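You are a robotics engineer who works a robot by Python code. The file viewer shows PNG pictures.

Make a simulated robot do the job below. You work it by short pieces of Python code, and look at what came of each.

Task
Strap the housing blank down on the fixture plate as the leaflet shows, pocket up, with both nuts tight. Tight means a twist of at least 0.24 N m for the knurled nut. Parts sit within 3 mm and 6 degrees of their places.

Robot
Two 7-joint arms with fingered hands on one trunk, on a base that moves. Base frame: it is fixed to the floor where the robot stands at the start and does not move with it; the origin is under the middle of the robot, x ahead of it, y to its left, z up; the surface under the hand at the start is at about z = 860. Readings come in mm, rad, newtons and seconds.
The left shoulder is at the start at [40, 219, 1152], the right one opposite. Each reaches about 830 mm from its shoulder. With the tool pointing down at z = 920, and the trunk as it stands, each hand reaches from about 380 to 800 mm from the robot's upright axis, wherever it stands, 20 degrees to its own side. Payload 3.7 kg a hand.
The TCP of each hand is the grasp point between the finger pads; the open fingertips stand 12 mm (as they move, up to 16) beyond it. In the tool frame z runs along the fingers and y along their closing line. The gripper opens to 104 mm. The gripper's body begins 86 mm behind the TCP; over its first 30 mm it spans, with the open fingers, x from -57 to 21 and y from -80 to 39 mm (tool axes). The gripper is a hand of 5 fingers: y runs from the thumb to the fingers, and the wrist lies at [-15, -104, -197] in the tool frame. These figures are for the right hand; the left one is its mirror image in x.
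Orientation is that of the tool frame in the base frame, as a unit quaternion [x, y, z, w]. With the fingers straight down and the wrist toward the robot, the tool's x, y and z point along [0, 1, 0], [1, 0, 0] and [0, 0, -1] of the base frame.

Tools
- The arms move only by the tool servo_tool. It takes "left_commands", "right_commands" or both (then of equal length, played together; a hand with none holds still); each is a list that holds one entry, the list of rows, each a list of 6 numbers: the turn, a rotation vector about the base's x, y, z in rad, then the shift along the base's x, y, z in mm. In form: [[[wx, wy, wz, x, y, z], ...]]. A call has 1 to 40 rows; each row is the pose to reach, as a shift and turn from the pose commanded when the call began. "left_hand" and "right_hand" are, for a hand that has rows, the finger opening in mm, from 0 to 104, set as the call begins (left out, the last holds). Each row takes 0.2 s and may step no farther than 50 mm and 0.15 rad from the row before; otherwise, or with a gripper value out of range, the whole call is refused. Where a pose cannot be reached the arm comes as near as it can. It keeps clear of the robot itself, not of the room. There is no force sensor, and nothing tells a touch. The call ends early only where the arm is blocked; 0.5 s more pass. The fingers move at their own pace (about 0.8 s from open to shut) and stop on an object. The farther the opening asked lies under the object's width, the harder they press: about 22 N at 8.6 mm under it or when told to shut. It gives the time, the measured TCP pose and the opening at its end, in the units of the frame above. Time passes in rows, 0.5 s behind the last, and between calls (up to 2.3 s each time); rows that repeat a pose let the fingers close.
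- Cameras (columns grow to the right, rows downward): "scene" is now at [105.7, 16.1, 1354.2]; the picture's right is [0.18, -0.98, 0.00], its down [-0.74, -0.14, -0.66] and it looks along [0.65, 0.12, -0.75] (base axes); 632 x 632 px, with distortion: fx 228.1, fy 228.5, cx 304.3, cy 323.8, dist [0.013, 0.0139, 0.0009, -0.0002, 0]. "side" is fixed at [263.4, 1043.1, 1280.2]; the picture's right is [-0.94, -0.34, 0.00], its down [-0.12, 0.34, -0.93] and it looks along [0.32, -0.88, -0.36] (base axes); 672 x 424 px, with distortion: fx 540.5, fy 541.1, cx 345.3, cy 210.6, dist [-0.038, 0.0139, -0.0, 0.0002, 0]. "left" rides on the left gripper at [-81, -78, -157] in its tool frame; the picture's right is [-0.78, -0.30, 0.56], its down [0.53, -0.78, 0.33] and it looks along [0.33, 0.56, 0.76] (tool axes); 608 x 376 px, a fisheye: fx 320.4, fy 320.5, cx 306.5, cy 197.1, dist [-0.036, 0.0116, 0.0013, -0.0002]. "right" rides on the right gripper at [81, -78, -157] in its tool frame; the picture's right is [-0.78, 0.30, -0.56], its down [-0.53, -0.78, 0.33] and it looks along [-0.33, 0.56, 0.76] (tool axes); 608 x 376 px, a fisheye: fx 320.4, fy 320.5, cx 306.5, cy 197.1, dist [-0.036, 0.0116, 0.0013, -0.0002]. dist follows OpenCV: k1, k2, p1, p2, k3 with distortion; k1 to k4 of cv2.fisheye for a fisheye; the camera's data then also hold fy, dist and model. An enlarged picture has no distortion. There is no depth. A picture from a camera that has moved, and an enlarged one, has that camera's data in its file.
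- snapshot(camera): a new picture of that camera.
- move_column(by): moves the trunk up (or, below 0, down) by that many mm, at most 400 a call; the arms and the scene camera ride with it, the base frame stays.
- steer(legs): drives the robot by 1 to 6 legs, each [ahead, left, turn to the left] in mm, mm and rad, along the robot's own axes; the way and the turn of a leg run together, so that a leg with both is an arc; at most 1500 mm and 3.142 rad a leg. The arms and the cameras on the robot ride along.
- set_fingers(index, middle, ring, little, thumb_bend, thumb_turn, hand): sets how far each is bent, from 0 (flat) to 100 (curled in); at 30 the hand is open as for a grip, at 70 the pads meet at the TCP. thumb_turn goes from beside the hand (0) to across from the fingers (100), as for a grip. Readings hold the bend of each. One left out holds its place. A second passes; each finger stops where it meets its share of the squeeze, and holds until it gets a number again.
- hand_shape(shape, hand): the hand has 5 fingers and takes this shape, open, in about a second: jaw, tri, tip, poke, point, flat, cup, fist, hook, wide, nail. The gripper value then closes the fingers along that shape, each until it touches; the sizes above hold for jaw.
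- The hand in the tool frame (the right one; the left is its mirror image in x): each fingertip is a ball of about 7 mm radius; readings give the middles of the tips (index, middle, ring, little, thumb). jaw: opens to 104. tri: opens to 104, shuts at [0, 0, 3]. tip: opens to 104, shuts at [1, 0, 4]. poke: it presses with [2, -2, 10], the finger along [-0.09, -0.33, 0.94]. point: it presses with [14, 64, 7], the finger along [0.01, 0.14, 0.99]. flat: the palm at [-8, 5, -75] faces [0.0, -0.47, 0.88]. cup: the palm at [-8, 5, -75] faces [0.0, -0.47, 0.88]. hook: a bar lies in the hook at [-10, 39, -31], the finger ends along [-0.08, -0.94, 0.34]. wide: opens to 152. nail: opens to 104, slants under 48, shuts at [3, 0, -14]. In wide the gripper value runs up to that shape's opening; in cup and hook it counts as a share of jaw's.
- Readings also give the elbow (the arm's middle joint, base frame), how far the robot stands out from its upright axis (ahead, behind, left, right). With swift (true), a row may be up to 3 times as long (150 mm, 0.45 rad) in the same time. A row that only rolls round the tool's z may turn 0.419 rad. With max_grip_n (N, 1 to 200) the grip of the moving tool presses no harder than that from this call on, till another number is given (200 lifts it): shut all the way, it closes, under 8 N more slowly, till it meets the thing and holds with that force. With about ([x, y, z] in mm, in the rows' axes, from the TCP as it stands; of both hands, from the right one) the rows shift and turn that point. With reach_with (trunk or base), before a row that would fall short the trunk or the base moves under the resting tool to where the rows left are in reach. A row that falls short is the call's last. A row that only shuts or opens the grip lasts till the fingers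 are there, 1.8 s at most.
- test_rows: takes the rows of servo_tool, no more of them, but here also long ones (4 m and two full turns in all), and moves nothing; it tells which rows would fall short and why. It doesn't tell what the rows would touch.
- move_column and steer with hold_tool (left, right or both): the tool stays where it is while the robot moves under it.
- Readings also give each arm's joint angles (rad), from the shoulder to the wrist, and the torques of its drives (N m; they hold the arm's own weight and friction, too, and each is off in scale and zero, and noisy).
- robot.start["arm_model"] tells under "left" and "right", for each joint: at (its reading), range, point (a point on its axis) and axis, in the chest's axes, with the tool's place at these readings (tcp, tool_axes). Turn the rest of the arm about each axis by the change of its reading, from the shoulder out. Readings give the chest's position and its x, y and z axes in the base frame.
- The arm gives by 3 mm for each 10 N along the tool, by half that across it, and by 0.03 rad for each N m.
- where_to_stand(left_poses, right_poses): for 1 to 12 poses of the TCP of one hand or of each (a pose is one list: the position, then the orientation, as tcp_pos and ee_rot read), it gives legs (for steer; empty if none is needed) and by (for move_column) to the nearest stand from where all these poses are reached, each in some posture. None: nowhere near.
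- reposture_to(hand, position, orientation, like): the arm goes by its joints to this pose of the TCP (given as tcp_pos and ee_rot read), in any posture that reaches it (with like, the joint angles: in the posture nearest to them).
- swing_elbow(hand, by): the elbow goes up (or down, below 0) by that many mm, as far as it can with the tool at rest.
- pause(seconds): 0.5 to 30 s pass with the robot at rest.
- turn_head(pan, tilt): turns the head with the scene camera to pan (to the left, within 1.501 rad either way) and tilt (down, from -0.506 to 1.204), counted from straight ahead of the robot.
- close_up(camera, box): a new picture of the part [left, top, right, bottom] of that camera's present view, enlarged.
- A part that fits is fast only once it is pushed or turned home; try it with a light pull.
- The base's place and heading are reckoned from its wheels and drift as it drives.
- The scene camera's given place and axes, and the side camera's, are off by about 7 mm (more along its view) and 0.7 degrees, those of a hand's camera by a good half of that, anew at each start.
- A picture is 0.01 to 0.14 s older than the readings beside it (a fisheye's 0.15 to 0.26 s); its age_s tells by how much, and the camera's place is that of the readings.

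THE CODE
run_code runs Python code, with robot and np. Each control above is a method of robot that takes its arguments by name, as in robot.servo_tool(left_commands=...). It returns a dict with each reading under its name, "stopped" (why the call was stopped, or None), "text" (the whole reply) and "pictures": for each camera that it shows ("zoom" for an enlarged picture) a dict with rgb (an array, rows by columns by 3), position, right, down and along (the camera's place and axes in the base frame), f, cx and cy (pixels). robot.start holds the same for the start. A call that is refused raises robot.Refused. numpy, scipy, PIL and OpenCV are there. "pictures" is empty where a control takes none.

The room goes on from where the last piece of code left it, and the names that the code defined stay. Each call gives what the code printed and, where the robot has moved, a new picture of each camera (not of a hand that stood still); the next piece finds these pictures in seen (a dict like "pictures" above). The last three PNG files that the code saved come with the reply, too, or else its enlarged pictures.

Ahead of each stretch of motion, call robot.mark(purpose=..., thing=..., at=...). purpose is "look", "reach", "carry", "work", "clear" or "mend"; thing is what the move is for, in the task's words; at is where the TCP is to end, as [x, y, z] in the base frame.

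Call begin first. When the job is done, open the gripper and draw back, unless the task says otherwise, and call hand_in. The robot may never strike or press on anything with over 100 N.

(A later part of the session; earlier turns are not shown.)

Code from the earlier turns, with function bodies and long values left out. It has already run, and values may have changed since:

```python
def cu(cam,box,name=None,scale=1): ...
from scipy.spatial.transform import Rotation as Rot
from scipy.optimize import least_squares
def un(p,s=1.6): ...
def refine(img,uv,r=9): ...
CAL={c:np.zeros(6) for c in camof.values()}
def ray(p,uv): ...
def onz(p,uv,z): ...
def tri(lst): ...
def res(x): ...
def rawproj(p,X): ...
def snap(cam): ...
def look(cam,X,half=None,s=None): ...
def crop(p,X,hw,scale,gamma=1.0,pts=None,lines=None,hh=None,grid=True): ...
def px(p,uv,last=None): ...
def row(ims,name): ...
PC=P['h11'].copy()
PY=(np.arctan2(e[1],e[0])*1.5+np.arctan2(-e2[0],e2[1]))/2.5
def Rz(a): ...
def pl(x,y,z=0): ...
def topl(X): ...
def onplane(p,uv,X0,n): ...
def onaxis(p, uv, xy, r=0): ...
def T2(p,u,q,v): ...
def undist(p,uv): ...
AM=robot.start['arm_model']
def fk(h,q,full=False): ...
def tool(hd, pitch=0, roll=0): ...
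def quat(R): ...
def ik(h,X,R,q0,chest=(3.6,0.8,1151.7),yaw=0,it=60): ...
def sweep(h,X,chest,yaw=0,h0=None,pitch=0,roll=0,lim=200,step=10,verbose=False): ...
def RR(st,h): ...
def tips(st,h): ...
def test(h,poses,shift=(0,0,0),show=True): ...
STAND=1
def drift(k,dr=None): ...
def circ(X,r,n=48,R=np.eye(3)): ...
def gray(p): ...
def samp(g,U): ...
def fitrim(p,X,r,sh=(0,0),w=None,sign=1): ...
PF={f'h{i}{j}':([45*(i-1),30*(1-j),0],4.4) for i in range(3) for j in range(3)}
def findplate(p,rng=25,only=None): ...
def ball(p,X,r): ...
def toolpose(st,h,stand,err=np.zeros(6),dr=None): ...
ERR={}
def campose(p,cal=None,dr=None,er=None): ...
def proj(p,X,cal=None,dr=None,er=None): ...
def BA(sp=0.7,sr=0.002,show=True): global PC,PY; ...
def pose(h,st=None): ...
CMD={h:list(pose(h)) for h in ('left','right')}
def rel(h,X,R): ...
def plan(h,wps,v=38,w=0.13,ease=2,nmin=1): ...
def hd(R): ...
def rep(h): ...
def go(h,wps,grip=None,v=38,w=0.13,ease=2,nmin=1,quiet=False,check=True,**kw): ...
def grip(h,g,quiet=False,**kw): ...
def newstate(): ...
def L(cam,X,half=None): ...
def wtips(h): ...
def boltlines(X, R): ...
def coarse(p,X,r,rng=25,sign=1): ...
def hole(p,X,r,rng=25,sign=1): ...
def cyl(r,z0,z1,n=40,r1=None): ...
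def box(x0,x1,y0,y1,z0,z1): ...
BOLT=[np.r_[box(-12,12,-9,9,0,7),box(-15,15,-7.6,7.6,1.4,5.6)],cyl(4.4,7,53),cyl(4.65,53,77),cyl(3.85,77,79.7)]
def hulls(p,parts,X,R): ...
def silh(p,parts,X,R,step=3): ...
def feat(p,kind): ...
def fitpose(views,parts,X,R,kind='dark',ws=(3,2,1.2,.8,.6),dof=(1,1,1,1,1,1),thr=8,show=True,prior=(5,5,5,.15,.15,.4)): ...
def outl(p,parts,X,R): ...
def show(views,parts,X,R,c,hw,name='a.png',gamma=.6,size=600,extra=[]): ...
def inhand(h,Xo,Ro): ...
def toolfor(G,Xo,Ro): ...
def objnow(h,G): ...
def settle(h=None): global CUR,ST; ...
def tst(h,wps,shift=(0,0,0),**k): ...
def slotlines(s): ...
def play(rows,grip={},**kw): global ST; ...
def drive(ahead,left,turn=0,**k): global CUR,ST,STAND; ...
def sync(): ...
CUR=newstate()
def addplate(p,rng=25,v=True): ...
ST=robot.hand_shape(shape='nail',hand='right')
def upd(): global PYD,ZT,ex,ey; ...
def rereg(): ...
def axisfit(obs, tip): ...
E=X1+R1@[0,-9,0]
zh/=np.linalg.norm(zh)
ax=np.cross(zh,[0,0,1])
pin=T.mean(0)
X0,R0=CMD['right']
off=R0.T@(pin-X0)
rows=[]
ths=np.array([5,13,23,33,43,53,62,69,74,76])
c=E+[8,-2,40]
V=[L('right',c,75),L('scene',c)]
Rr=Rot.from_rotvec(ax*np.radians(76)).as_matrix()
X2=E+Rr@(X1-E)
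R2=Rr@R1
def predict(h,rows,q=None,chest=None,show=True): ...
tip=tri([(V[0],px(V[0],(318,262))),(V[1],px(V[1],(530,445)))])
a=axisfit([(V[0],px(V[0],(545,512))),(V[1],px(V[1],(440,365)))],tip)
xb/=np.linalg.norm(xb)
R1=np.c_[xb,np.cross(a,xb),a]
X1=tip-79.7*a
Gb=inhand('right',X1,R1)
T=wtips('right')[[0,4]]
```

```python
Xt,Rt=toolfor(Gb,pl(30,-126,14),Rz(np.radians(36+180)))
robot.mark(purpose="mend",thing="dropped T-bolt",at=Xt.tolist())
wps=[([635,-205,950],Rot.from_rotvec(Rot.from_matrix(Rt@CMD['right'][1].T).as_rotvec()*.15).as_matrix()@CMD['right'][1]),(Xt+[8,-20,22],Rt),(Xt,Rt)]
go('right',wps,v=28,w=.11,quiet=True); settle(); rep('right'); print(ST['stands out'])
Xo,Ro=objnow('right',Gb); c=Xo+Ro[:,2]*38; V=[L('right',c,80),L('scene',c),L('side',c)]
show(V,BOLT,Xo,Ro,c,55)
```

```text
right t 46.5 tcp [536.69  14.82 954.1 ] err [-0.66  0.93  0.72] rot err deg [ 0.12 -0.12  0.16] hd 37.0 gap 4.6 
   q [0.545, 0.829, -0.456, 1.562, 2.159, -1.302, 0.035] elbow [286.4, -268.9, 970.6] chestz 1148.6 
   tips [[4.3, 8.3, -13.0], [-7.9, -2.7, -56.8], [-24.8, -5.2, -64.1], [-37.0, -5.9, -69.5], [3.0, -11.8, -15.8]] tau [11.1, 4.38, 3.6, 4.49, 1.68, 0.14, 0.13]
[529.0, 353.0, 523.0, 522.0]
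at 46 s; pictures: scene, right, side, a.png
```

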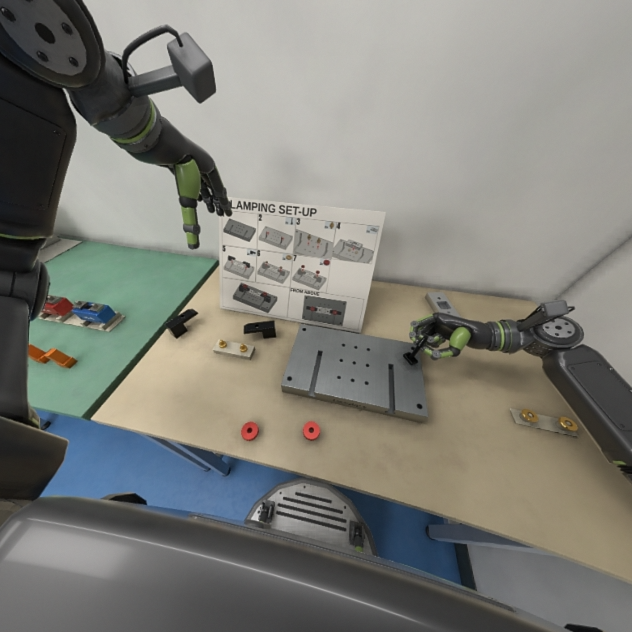

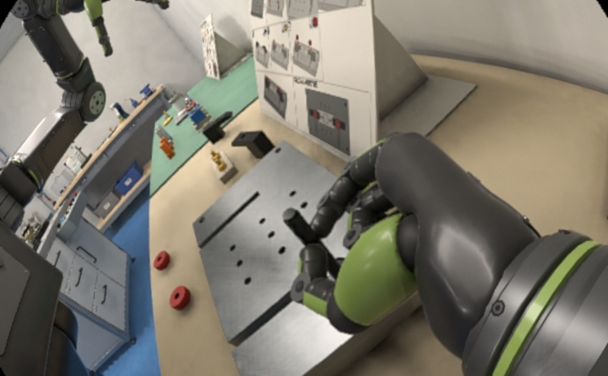

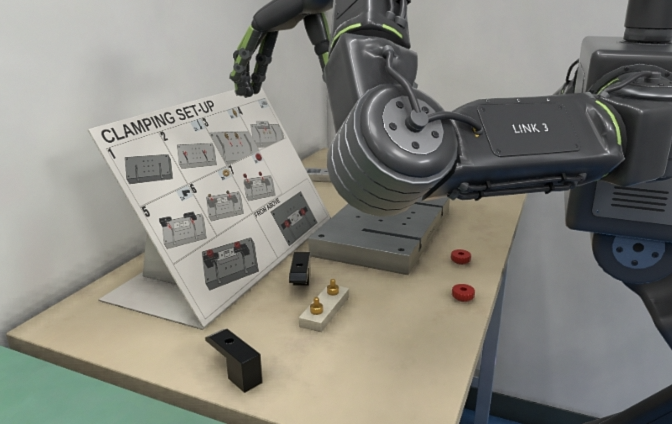

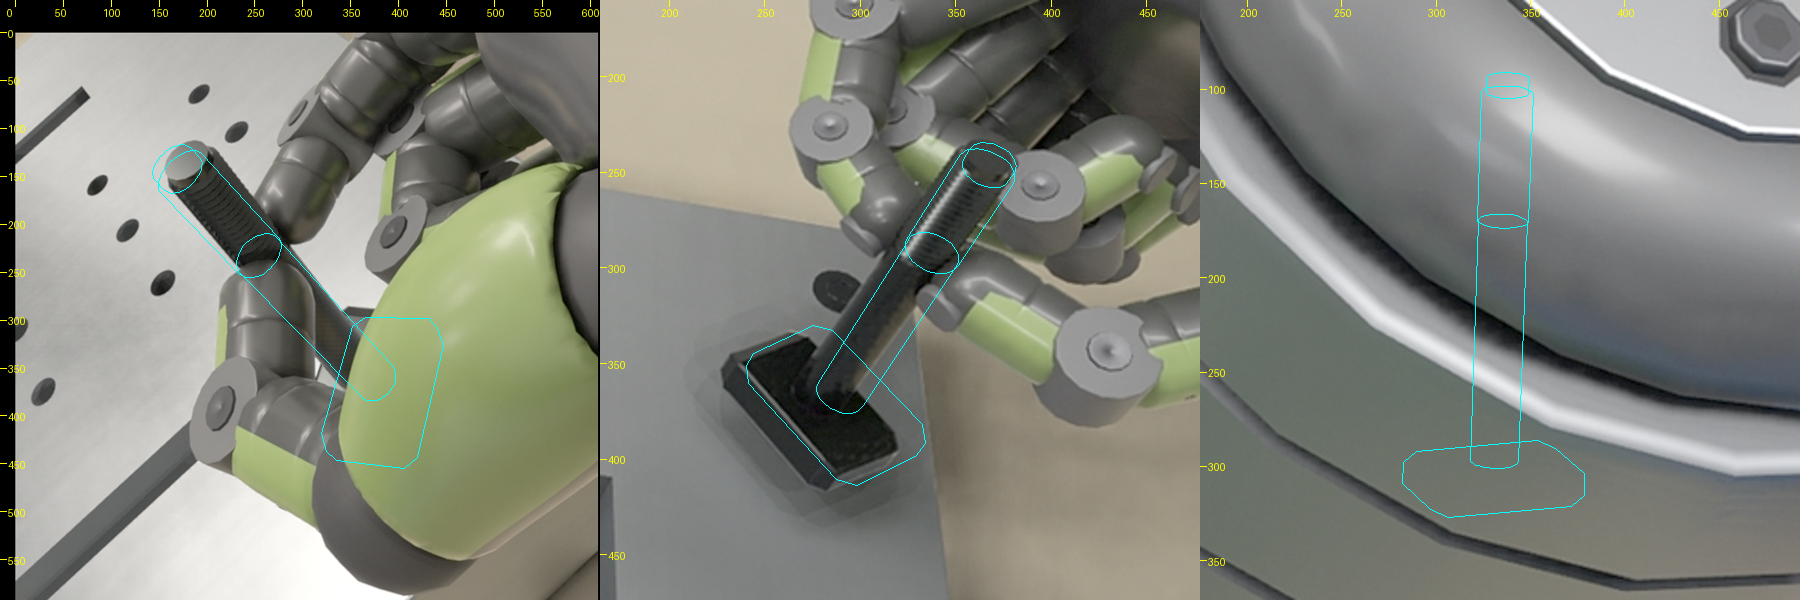

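```python
tip=tri([(V[0],px(V[0],(186,162))),(V[1],px(V[1],(386,162)))]); a=axisfit([(V[0],px(V[0],(340,340))),(V[1],px(V[1],(225,380)))],tip)
xb=Ro[:,0]-a*(a@Ro[:,0]);xb/=np.linalg.norm(xb); R1=np.c_[xb,np.cross(a,xb),a]; X1=tip-79.7*a; print(X1,np.degrees(a[:2]))
X1,R1=fitpose(V[:2],BOLT,X1,R1,ws=(1.5,1,.8,.6)); print(topl(X1))
show(V[:2],BOLT,X1,R1,c,50,size=700)
```

```text
[541.27   9.41 909.35] [ 1.06 -3.44]
fit [539.62   9.86 910.49] tilt [ 2.56 -4.  ] hd -145.3 [('right', 116, 238, 0.24), ('scene', 209, 248, 0.14)]
[  27.43 -119.84   14.1 ]
at 46 s; pictures: a.png
```

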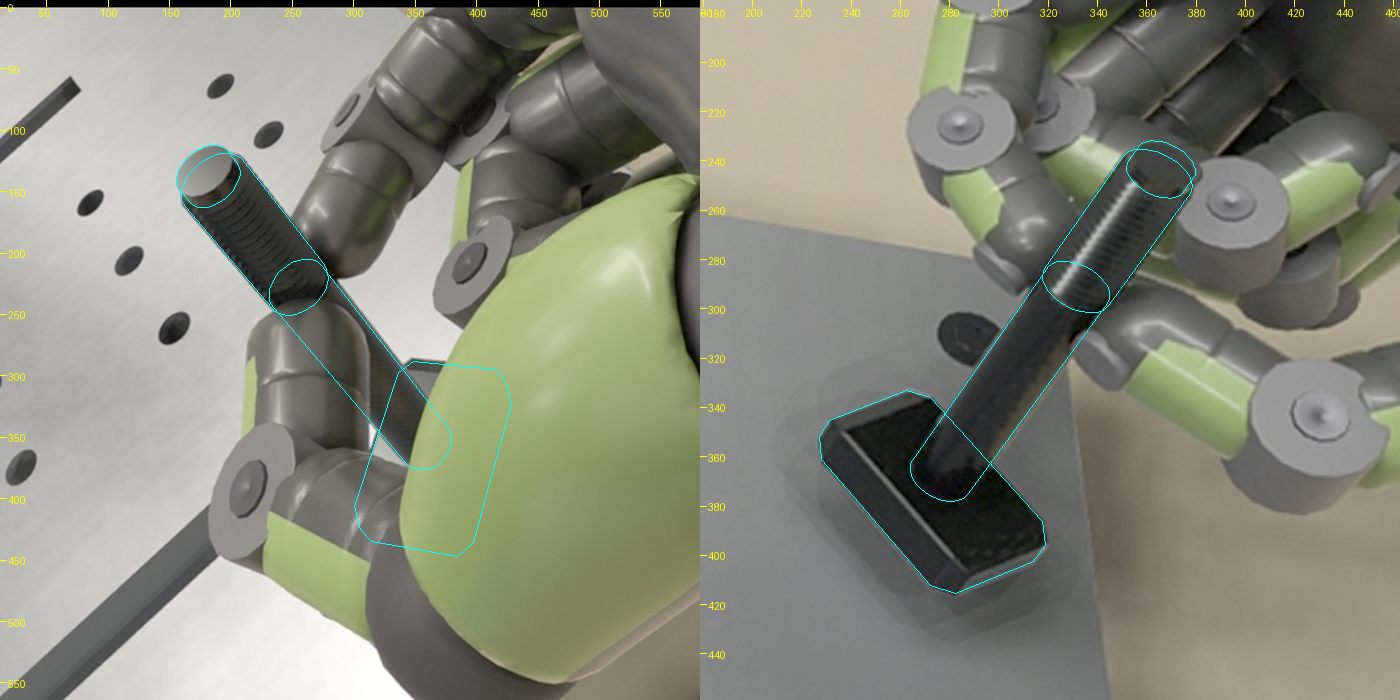

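```python
go('right',[(CMD['right'][0]+[0,0,-13.8],None)],v=6,ease=1)
grip('right',32)
settle()
Xs=X1-[0,0,14.1]; c=Xs+[0,0,38]; V=[L('right',c,80),L('scene',c)]
Xs,Rs=fitpose(V,BOLT,Xs,Rz(np.radians(-145.3)),ws=(3,2,1.5,1,.8,.6),dof=(1,1,0,0,0,1)); print(topl(Xs))
show(V[:2],BOLT,Xs,Rs,c,50,size=700)
```

```text
right t 47.5 tcp [537.69  15.21 940.  ] err [0.34 1.33 0.42] rot err deg [ 0.04 -0.08  0.21] hd 37.1 gap 4.6 
   q [0.525, 0.817, -0.459, 1.541, 2.152, -1.304, 0.002] elbow [285.9, -266.6, 966.0] chestz 1148.6 
   tips [[4.3, 8.3, -13.0], [-7.9, -2.7, -56.8], [-24.8, -5.2, -64.1], [-37.0, -5.9, -69.5], [3.0, -11.8, -15.8]] tau [10.62, 4.28, 3.66, 5.57, 1.61, 0.22, 0.18]
right t 48.9 tcp [537.59  15.51 940.4 ] err [0.24 1.63 0.82] rot err deg [ 0.12 -0.12  0.16] hd 37.0 gap 31.6 
   q [0.525, 0.817, -0.459, 1.543, 2.15, -1.302, 0.003] elbow [285.9, -266.6, 966.0] chestz 1148.6 
   tips [[1.9, 22.9, -13.5], [-7.5, -4.2, -47.0], [-25.0, -7.8, -56.5], [-35.8, -7.6, -62.3], [1.9, -24.4, -15.2]] tau [11.04, 4.76, 3.31, 4.7, 1.48, 0.08, 0.13]
fit [540.15   7.52 896.39] tilt [0. 0.] hd -147.6 [('right', 136, 247, 0.29), ('scene', 215, 236, 0.17)]
[  28.07 -122.15    0.  ]
at 49 s; pictures: scene, right, side, a.png
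```

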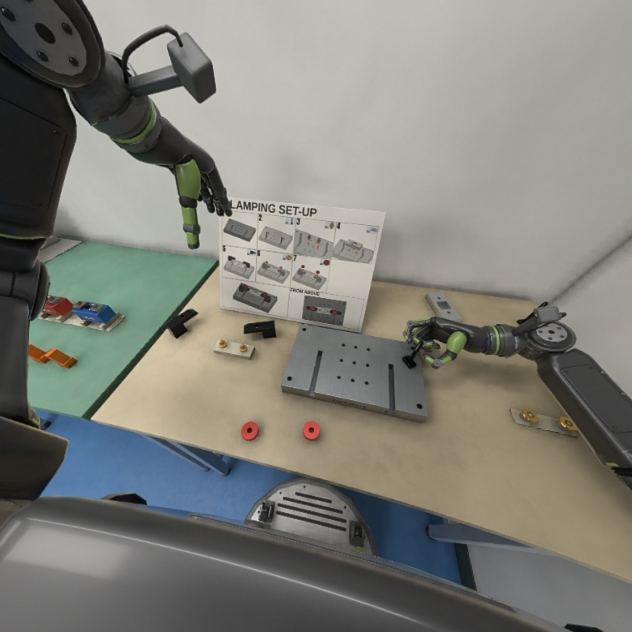

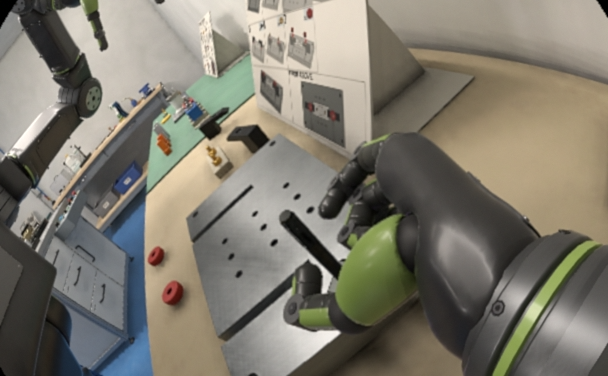

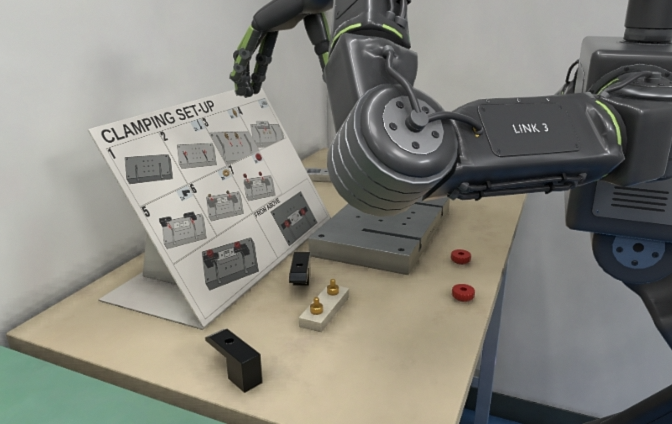

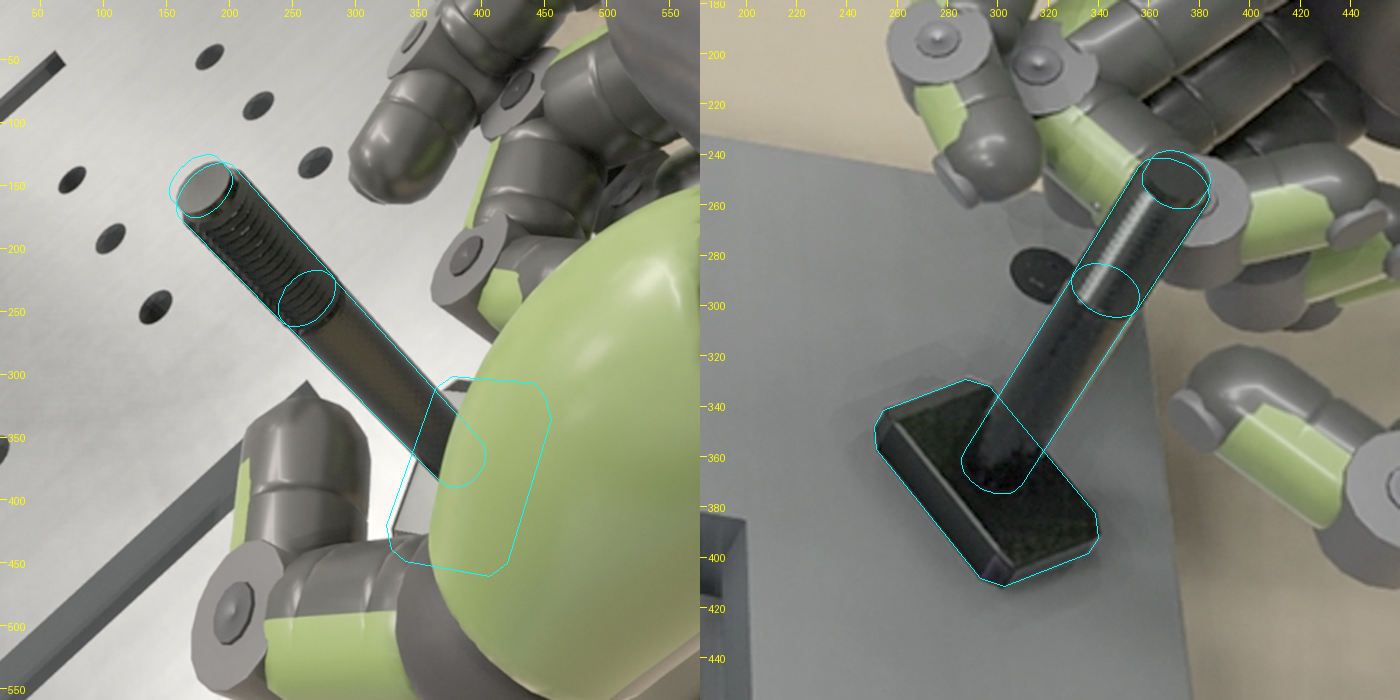

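```python
addplate(L('right',PC+[0,20,0],75)); addplate(L('scene',PC,70)); rereg(); print(CAL['right'][:3],np.degrees(CAL['right'][3:]),ERR[(CUR,'right')])
Xs,Rs=fitpose(V,BOLT,Xs,Rs,ws=(1.5,1,.8,.6),dof=(1,1,0,0,0,1))
X0,R0=CMD['right']
for hg in (100,115,130):
    Rg=tool(hg); Rf=tool(hg-34.8)
    wps=[(X0-R0[:,2]*20+[0,0,12],R0),([545,0,1010],Rg),([540,7,935],Rg),([540,7,950],Rg),(pl(-112,-90,52),Rf),(pl(-115,-82,17),Rf),(pl(0,-82,17),Rf),(pl(0,-82,80),Rf)]
    print(hg); tst('right',wps); o=predict('right',plan('right',wps),show=False); print(min(a[1][1] for a in o),min(a[1][2] for a in o),max(a[3] for a in o))
```

```text
right 10 [5.75 2.64]
scene 13 [0.69 0.21]
PC [517.16 130.68 896.3 ] -2.360812385739343 drift [-1.71 -2.68 -0.05]
[-1.6   3.84 -8.22] [-0.24 -0.16  0.18] [-0.16  1.49  0.37  0.    0.    0.  ]
fit [540.23   7.9  896.39] tilt [0. 0.] hd -147.7 [('right', 161, 247, 0.2), ('scene', 216, 236, 0.18)]
100
28 right hand would fall short: row 21, 22 (row 21: joint 4 at its end (1 is at the shoulder); short by 3.0 mm and 0.017 rad; another posture of the arm reaches the last pose; with reach_with the robot looks for a place from which the rows are in reach)
-290.9524841037136 947.2811579845452 11.434028887038078
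115
30 every row is in reach
-282.21316782760545 948.9142147416212 9.681010519854786
130
31 every row is in reach
-267.50844382416767 946.4147982987423 44.44650876752987
at 49 s; pictures: scene, side, 274_zoom.png, 276_zoom.png
```

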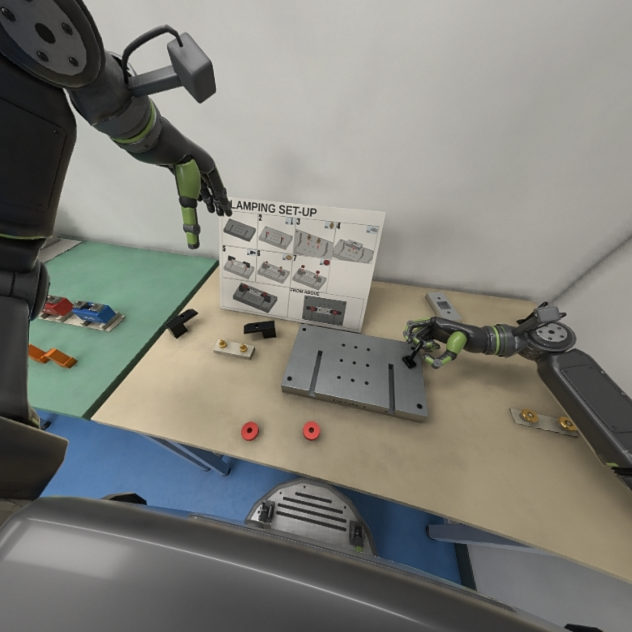

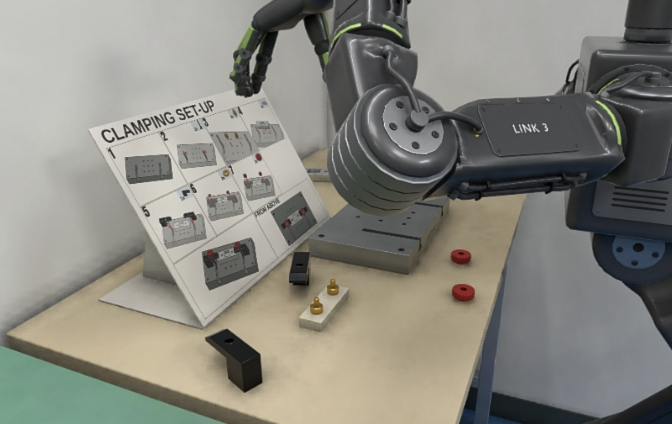

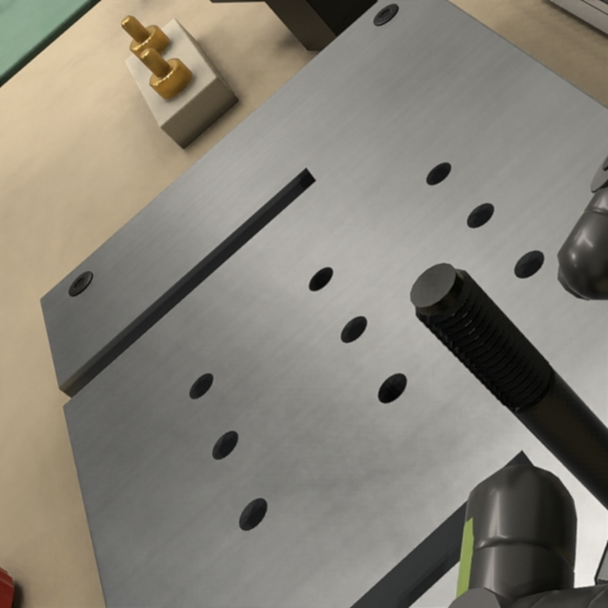

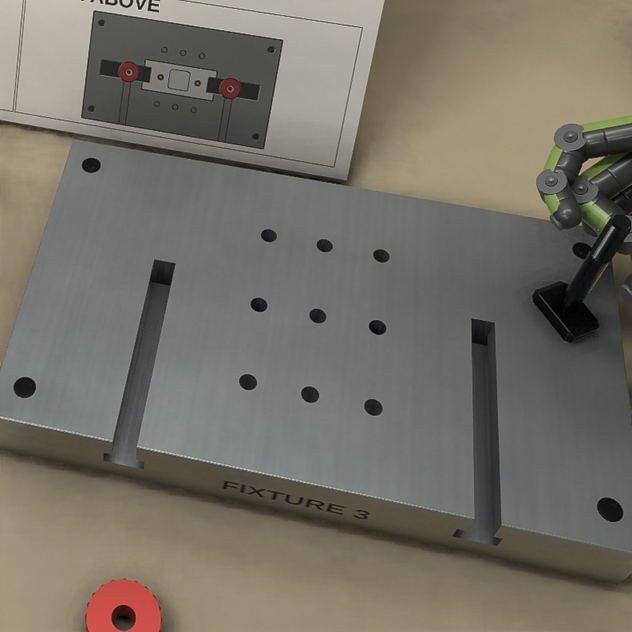

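```python
def mix(Ra,Rb,f): return Rot.from_rotvec(Rot.from_matrix(Rb@Ra.T).as_rotvec()*f).as_matrix()@Ra
X0,R0=CMD['right']; Rg=tool(118); GP=np.array([-0.3,1.8,0]); Xg=Xs+[0,0,39]-Rg@GP
robot.mark(purpose="reach",thing="first T-bolt",at=Xg.tolist())
wps=[(X0-R0[:,2]*12+[0,0,28],R0),([547,-2,1000],mix(R0,Rg,.3)),(Xg+[0,0,62],Rg)]
go('right',wps,v=25,w=.13,quiet=True)
ST=robot.hand_shape(shape='tri',hand='right'); rep('right')
go('right',[(Xg+[0,0,-.5],Rg)],grip=26,v=14,quiet=True); settle(); rep('right')
c=Xs+[0,0,38]; V=[L('right',c,65),L('scene',c)]; d=addplate(L('right',PC,100)); addplate(L('scene',PC,70)); rereg(); print(ERR.get((CUR,'right')))
Xs,Rs=fitpose(V,BOLT,Xs,Rs,ws=(1.5,1,.8,.6),dof=(1,1,0,0,0,1)); T=wtips('right')[[0,1,4]]
X,R=toolpose(ST,'right',STAND,ERR.get((CUR,'right'),np.zeros(6))); print('bolt in tool',R.T@(Xs-X))
ims=[]
for p in V:
    o,Rc=campose(p); h=int(45*p['f']/((c-o)@Rc[:,2])); ims.append(crop(p,c,h,400/h,.6,lines=outl(p,BOLT,Xs,Rs)+[ball(p,t,7.3) for t in T]))
row(ims,'a.png')
```

```text
right t 55.0 tcp [540.71   6.39 997.7 ] err [-0.09  0.21  0.31] rot err deg [ 0.19  0.17 -0.03] hd 118.0 gap 92.8 
   q [1.216, 0.735, -0.876, 1.618, 1.948, -1.784, -1.108] elbow [390.8, -243.4, 1073.2] chestz 1147.6 
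   tips [[8.0, 57.8, 2.4], [-9.3, 52.3, 3.4], [-25.0, -7.8, -56.5], [-35.8, -7.6, -62.3], [1.5, -59.6, 2.2]] tau [13.21, 0.96, 3.86, 1.91, 1.0, 0.12, 0.22]
right t 57.5 tcp [541.01   5.19 935.1 ] err [ 0.21 -0.99  0.21] rot err deg [ 0.19  0.17 -0.03] hd 118.0 gap 26.1 
   q [1.091, 0.749, -0.902, 1.627, 1.862, -1.703, -1.203] elbow [378.9, -243.5, 1049.0] chestz 1147.6 
   tips [[8.1, 20.5, 3.6], [-9.5, 20.3, 4.2], [-25.3, -7.1, -54.4], [-35.8, -7.6, -62.3], [-0.2, -21.5, 3.0]] tau [13.23, 1.55, 3.4, 2.36, 1.0, -0.05, 0.26]
right 6 [-0.2  3.6]
scene 12 [0.06 0.11]
PC [517.45 130.65 896.08] -2.3533354705318676 drift [-1.81 -2.54 -0.05]
[-0.51  0.28  0.29  0.    0.    0.  ]
fit [540.44   7.99 896.39] tilt [0. 0.] hd -147.9 [('right', 171, 225, 0.24), ('scene', 144, 236, 0.08)]
bolt in tool [-1.22  1.87 39.01]
at 58 s; pictures: scene, right, side, a.png
```

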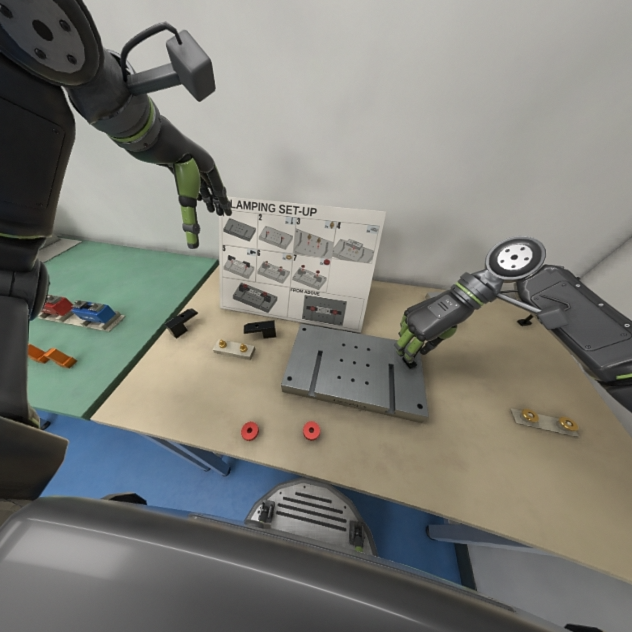

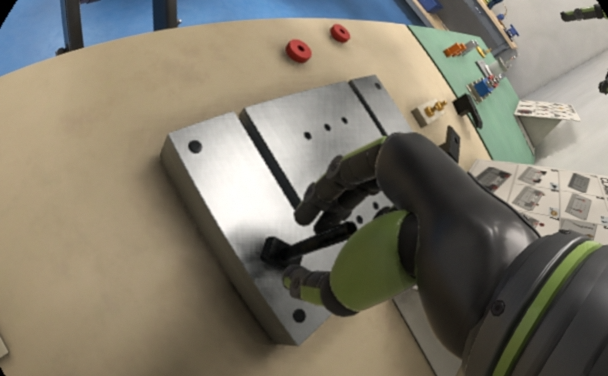

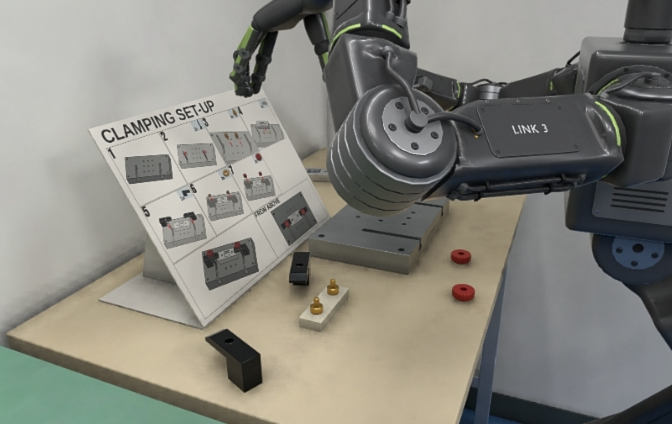

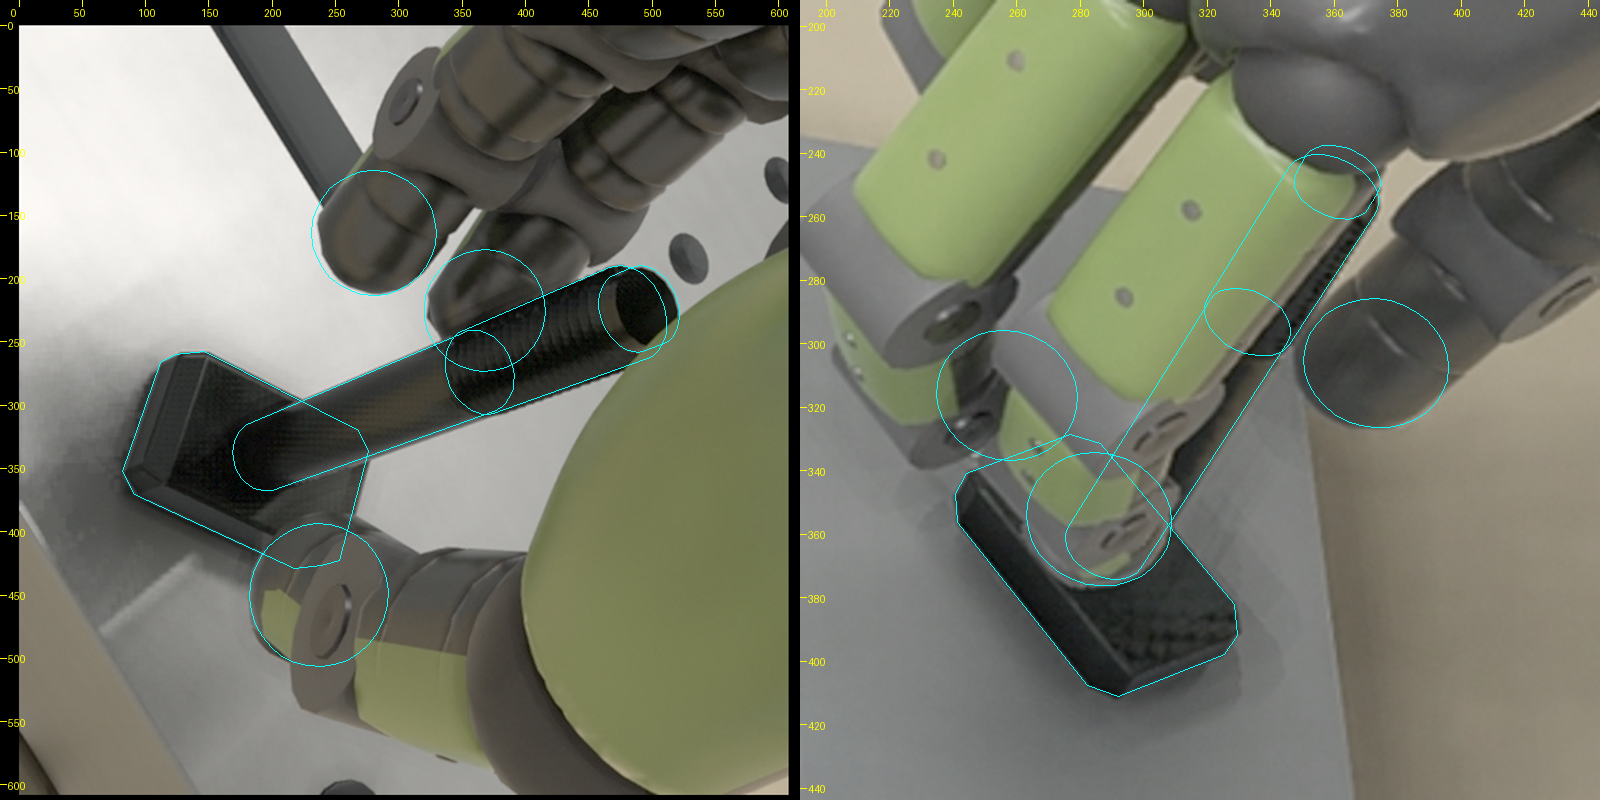

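```python
grip('right',0,max_grip_n=2.5); settle(); rep('right')
V=[L('right',c,65),L('scene',c)]
X1,R1=fitpose(V,BOLT,Xs,Rs,ws=(3,2,1.5,1,.8,.6)); T=wtips('right')[[0,1,4]]
ims=[]
for p in V:
    o,Rc=campose(p); h=int(45*p['f']/((c-o)@Rc[:,2])); ims.append(crop(p,c,h,400/h,.6,lines=outl(p,BOLT,X1,R1)))
row(ims,'a.png')
```

```text
right t 59.0 tcp [541.02   5.32 935.1 ] err [ 0.31 -0.99  0.21] rot err deg [ 0.19  0.17 -0.03] hd 118.0 gap 1.5 
   q [1.091, 0.749, -0.902, 1.627, 1.862, -1.703, -1.203] elbow [378.9, -243.5, 1049.0] chestz 1147.6 
   tips [[9.1, 8.4, 3.5], [-7.6, 5.9, 3.7], [-24.8, -7.5, -55.5], [-36.6, -8.1, -63.3], [1.6, -9.4, 2.2]] tau [12.49, 1.92, 3.5, 2.56, 1.05, 0.1, 0.17]
right t 59.5 tcp [541.02   5.32 935.3 ] err [ 0.31 -0.99  0.41] rot err deg [ 0.19  0.17 -0.03] hd 118.0 gap 0.0 
   q [1.091, 0.749, -0.902, 1.627, 1.862, -1.703, -1.203] elbow [378.9, -243.5, 1049.0] chestz 1147.6 
   tips [[9.1, 8.4, 3.5], [-8.7, 6.0, 4.0], [-25.3, -5.9, -59.6], [-36.8, -7.4, -65.1], [1.0, -8.8, 3.0]] tau [12.89, 1.59, 3.66, 2.74, 1.01, 0.1, 0.2]
fit [539.65   6.74 896.09] tilt [-0.76  0.95] hd -146.3 [('right', 132, 227, 0.13), ('scene', 92, 232, 0.06)]
at 60 s; pictures: scene, right, side, a.png
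```

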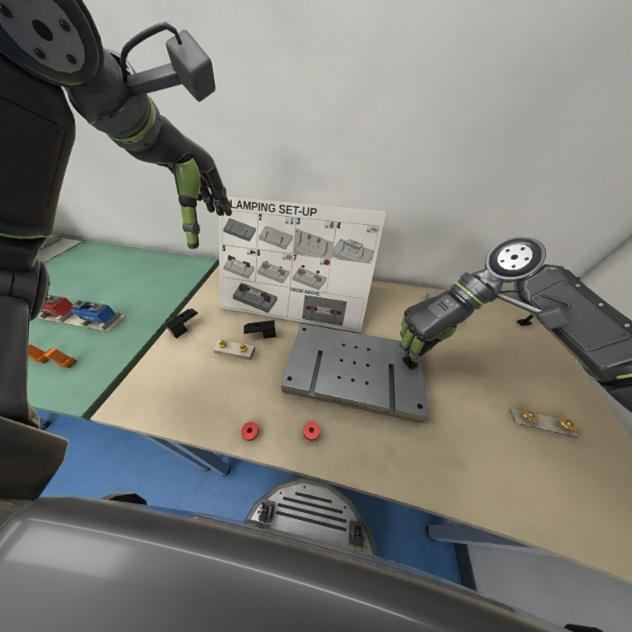

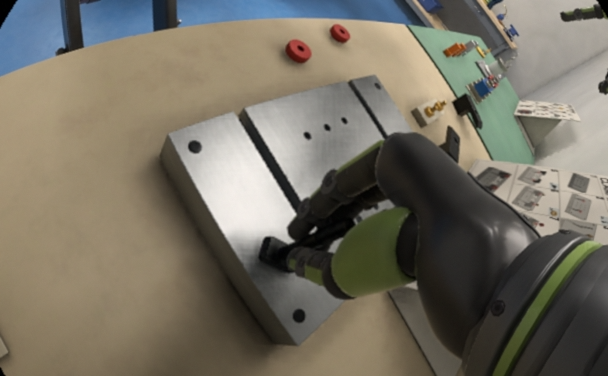

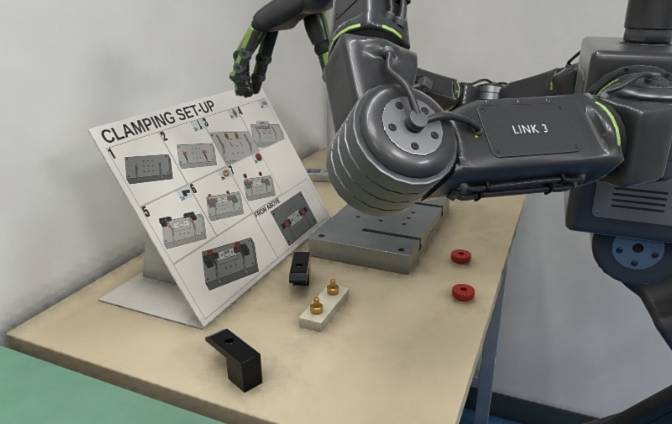

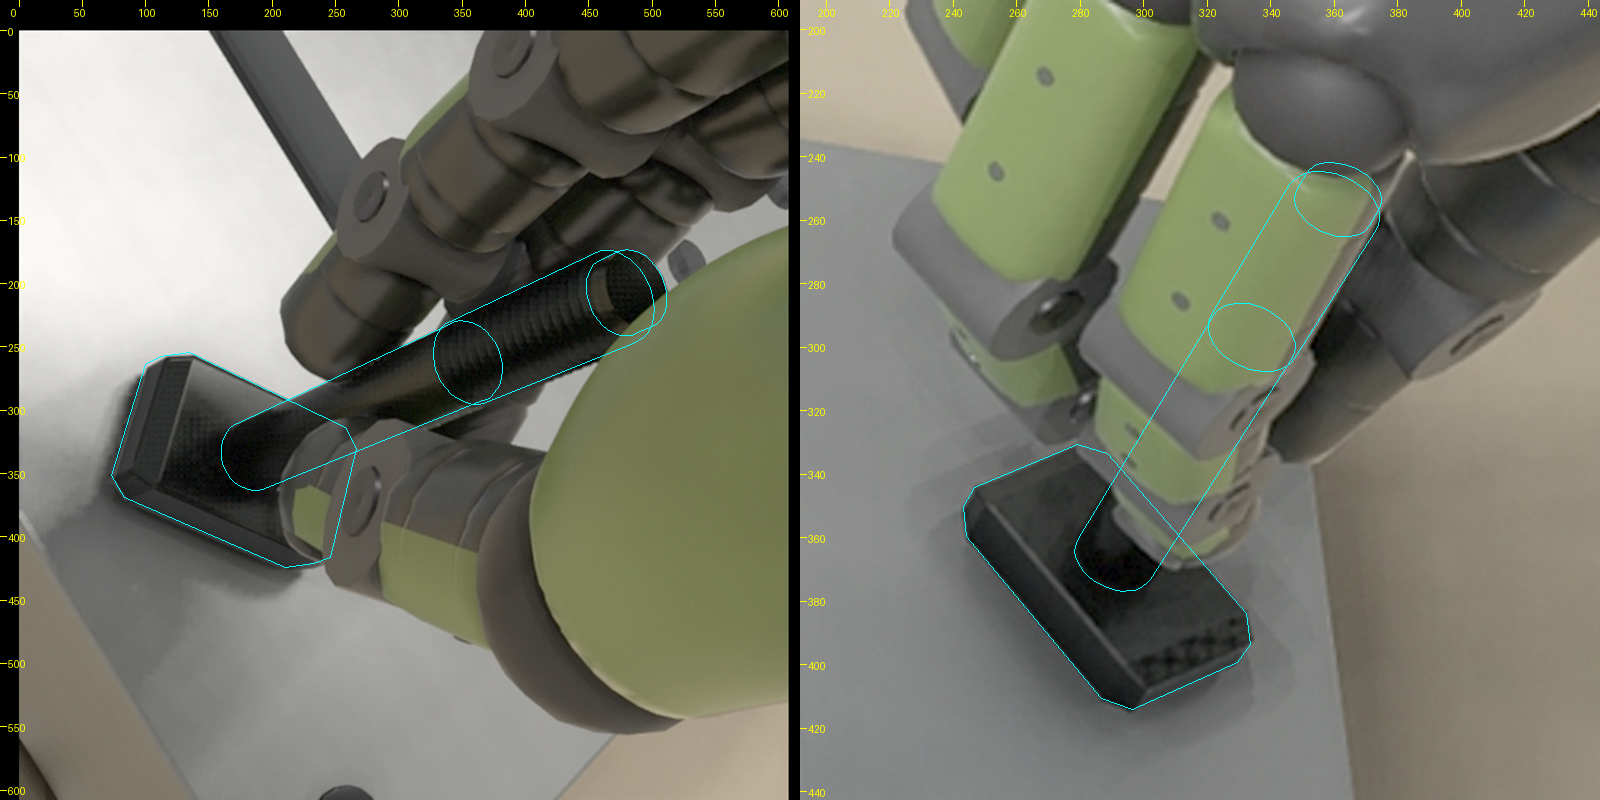

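```python
Gb=inhand('right',X1,R1)
Xt,Rt=toolfor(Gb,pl(-115,-82,-21),Rz(PY+np.pi)); print(Xt,hd(Rt))
robot.mark(purpose="carry",thing="first T-bolt",at=Xt.tolist())
X0,R0=CMD['right']
go('right',[(X0+[0,0,6],R0),(X0+[-35,5,9],mix(R0,Rt,.3))],v=10,w=.08,ease=1,quiet=True); settle(); rep('right')
Xo,Ro=objnow('right',Gb); c=Xo+[0,0,38]; V=[L('right',c,65),L('scene',c)]
X1,R1=fitpose(V,BOLT,Xo,Ro,ws=(3,2,1.5,1,.8,.6)); G2=inhand('right',X1,R1); print(G2[0]-Gb[0],np.degrees(Rot.from_matrix(G2[1]@Gb[1].T).as_rotvec()))
show(V,BOLT,X1,R1,c,48,size=700)
```

```text
[399.49  50.65 914.24] 81.96506244793329
right t 61.7 tcp [505.22  10.25 944.  ] err [-0.49 -1.06  0.11] rot err deg [0.08 0.3  0.14] hd 107.3 gap 0.0 
   q [1.033, 0.874, -0.874, 1.855, 1.866, -1.55, -0.963] elbow [348.6, -274.3, 1048.5] chestz 1150.3 
   tips [[9.1, 8.4, 3.5], [-8.4, 5.5, 5.3], [-25.3, -5.9, -59.6], [-37.0, -6.8, -65.9], [1.0, -8.8, 3.0]] tau [11.66, 1.83, 3.59, 2.25, 1.0, 0.32, 0.18]
fit [502.27  11.74 906.38] tilt [2.6 1.6] hd -156.5 [('right', 147, 229, 0.15), ('scene', 120, 230, 0.09)]
[ 1.7   0.16 -1.56] [-0.09  3.   -0.4 ]
at 62 s; pictures: scene, right, side, a.png
```

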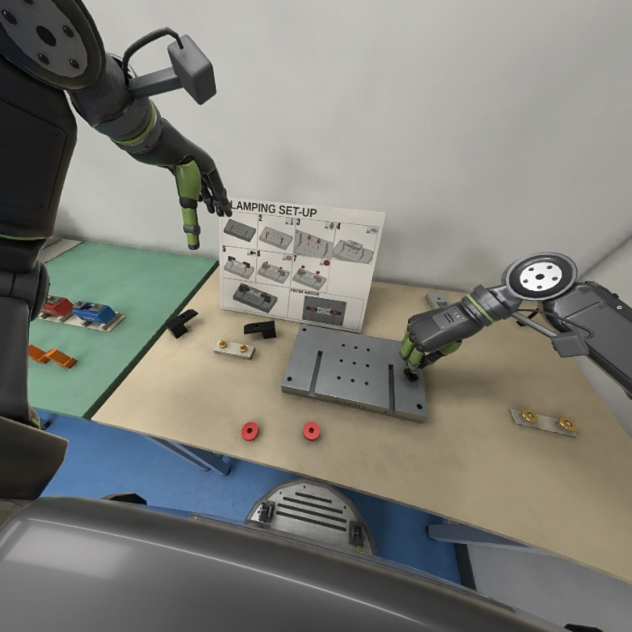

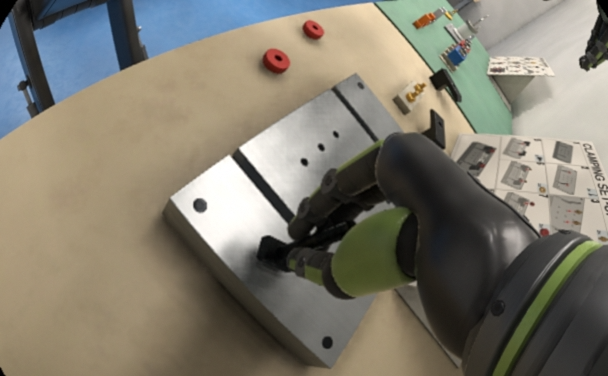

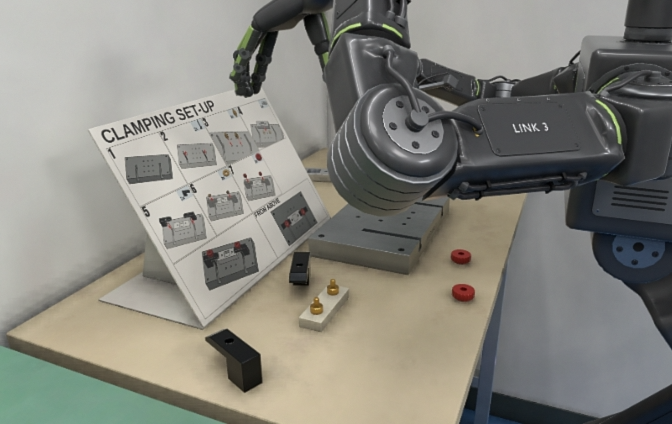

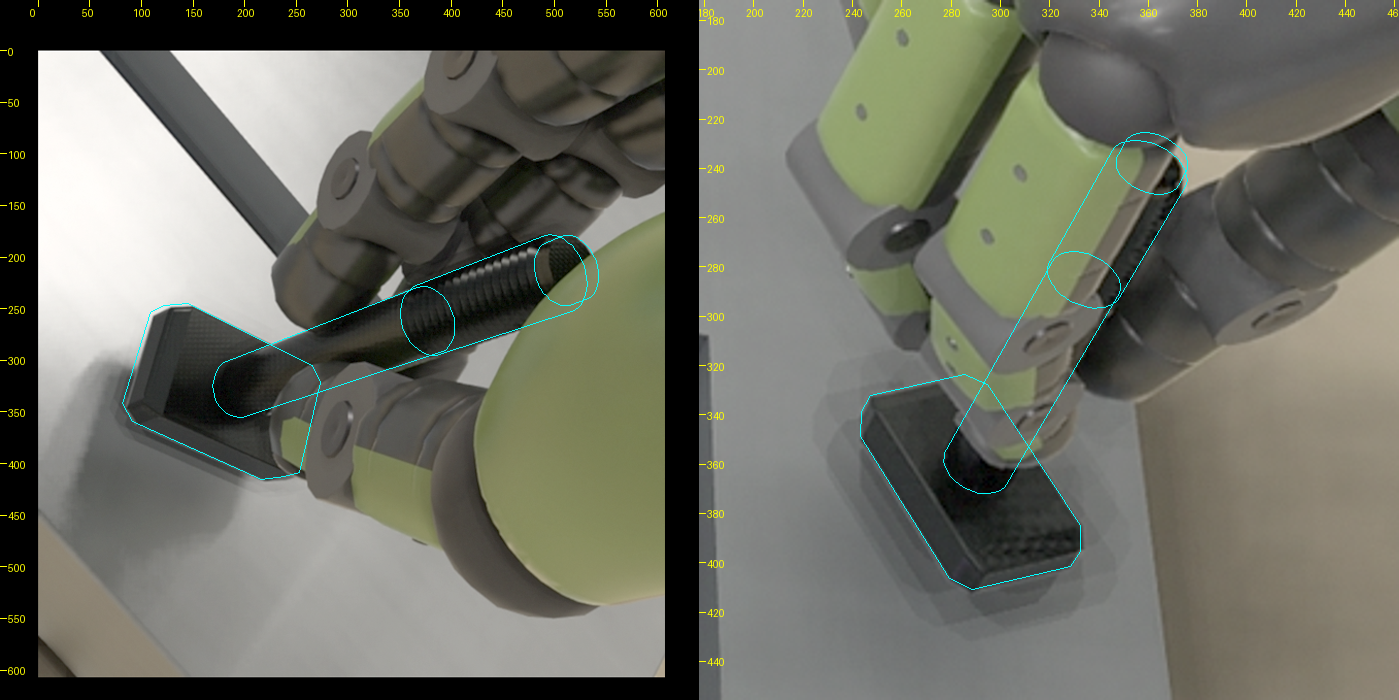

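```python
Xt,Rt=toolfor(Gb,pl(-114,-82,-21),Rz(PY+np.pi))
go('right',[(Xt+[18,-10,31],Rt),(Xt+[-2,0,18],Rt),(Xt,Rt)],v=16,w=.08,quiet=True); settle(); rep('right')
def meas(h,parts,G,cams,c0=(0,0,30),half=65,reg=True,ws=(3,2,1.5,1,.8,.6),hw=45,extra=[],kind='dark',size=600,gamma=.6,**k):
    global V,Xo,Ro
    Xo,Ro=objnow(h,G); c=Xo+np.array(c0)
    V=[L(cm,c,half if cm in('left','right') else None) for cm in cams]
    if reg: quickreg(h)
    Xo,Ro=fitpose(V,parts,Xo,Ro,kind=kind,ws=ws,**k); G2=inhand(h,Xo,Ro)
    print('in plate',topl(Xo),'slip',G2[0]-G[0],np.degrees(Rot.from_matrix(G2[1]@G[1].T).as_rotvec()))
    show(V,parts,Xo,Ro,c,hw,extra=extra,size=size,gamma=gamma); return G2
def quickreg(h):
    # small pose error of this state's hand camera and scene camera, from the plate's holes
    for cm in (h,'scene'):
        if cm=='scene': ps=[L('scene',PC,75)]
        else:
            s=snap(cm); s['st']=CUR; ps=[]
            for Q,hf in ((PC,90),(pl(-72,-135),35),(pl(-72,135),35),(pl(72,-135),35),(pl(72,135),35)):
                u=rawproj(s,Q)
                if 10<u[0]<598 and 10<u[1]<366:
                    try: ps.append(L(cm,Q,hf))
                    except Exception as e: pass
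        ob=[(p,findplate(p,7 if cm=='scene' else 16)) for p in ps]; ob=[(p,d) for p,d in ob if d]
        if not ob: print(cm,'no plate'); continue
        pr=np.array([.7]*3+[.002]*3 if cm!='scene' else [.5]*3+[.001]*3)
        def res(x): return np.concatenate([((proj(p,np.array([pl(*PF[n][0]) for n in d]),er={(CUR,cm):x})-np.array(list(d.values())))/np.array([.3 if n[0]=='h' else 1. for n in d])[:,None]).ravel() for p,d in ob]+[x/pr])
        s=least_squares(res,np.zeros(6),loss='cauchy',f_scale=2,x_scale=pr); ERR[(CUR,cm)]=s.x
        print(' reg',cm,sum(len(d) for _,d in ob),s.x[:3],np.degrees(s.x[3:]),'rms %.1f'%np.sqrt((s.fun**2).mean()))
G2=meas('right',BOLT,Gb,['right','scene','side'],c0=(8,0,22),extra=slotlines(-1))
```

```text
right t 64.7 tcp [400.96  51.23 914.7 ] err [0.47 0.63 0.46] rot err deg [0.03 0.04 0.19] hd 82.2 gap 0.0 
   q [0.798, 1.107, -0.885, 2.436, 1.508, -1.14, -0.262] elbow [278.3, -317.1, 1047.7] chestz 1149.4 
   tips [[9.1, 8.4, 3.5], [-8.4, 5.5, 5.3], [-25.3, -5.9, -59.6], [-37.0, -6.8, -65.9], [1.0, -8.8, 3.0]] tau [8.24, 3.22, 3.07, 2.63, 0.31, 0.83, 0.25]
 reg right 1 [ 0.28 -0.65 -1.07] [-0.08  0.01 -0.04] rms 0.7
 reg scene 12 [ 0.06 -0.   -0.02] [ 0. -0. -0.] rms 0.1
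fit [398.17  53.55 875.06] tilt [ 2.24 -0.57] hd 179.4 [('right', 148, 231, 0.11), ('scene', 73, 199, 0.13), ('side', 122, 269, 0.16)]
in plate [-116.01  -81.93  -21.03] slip [ 2.34 -0.83  0.48] [-0.26  2.29 -1.47]
at 65 s; pictures: scene, right, side, a.png
```

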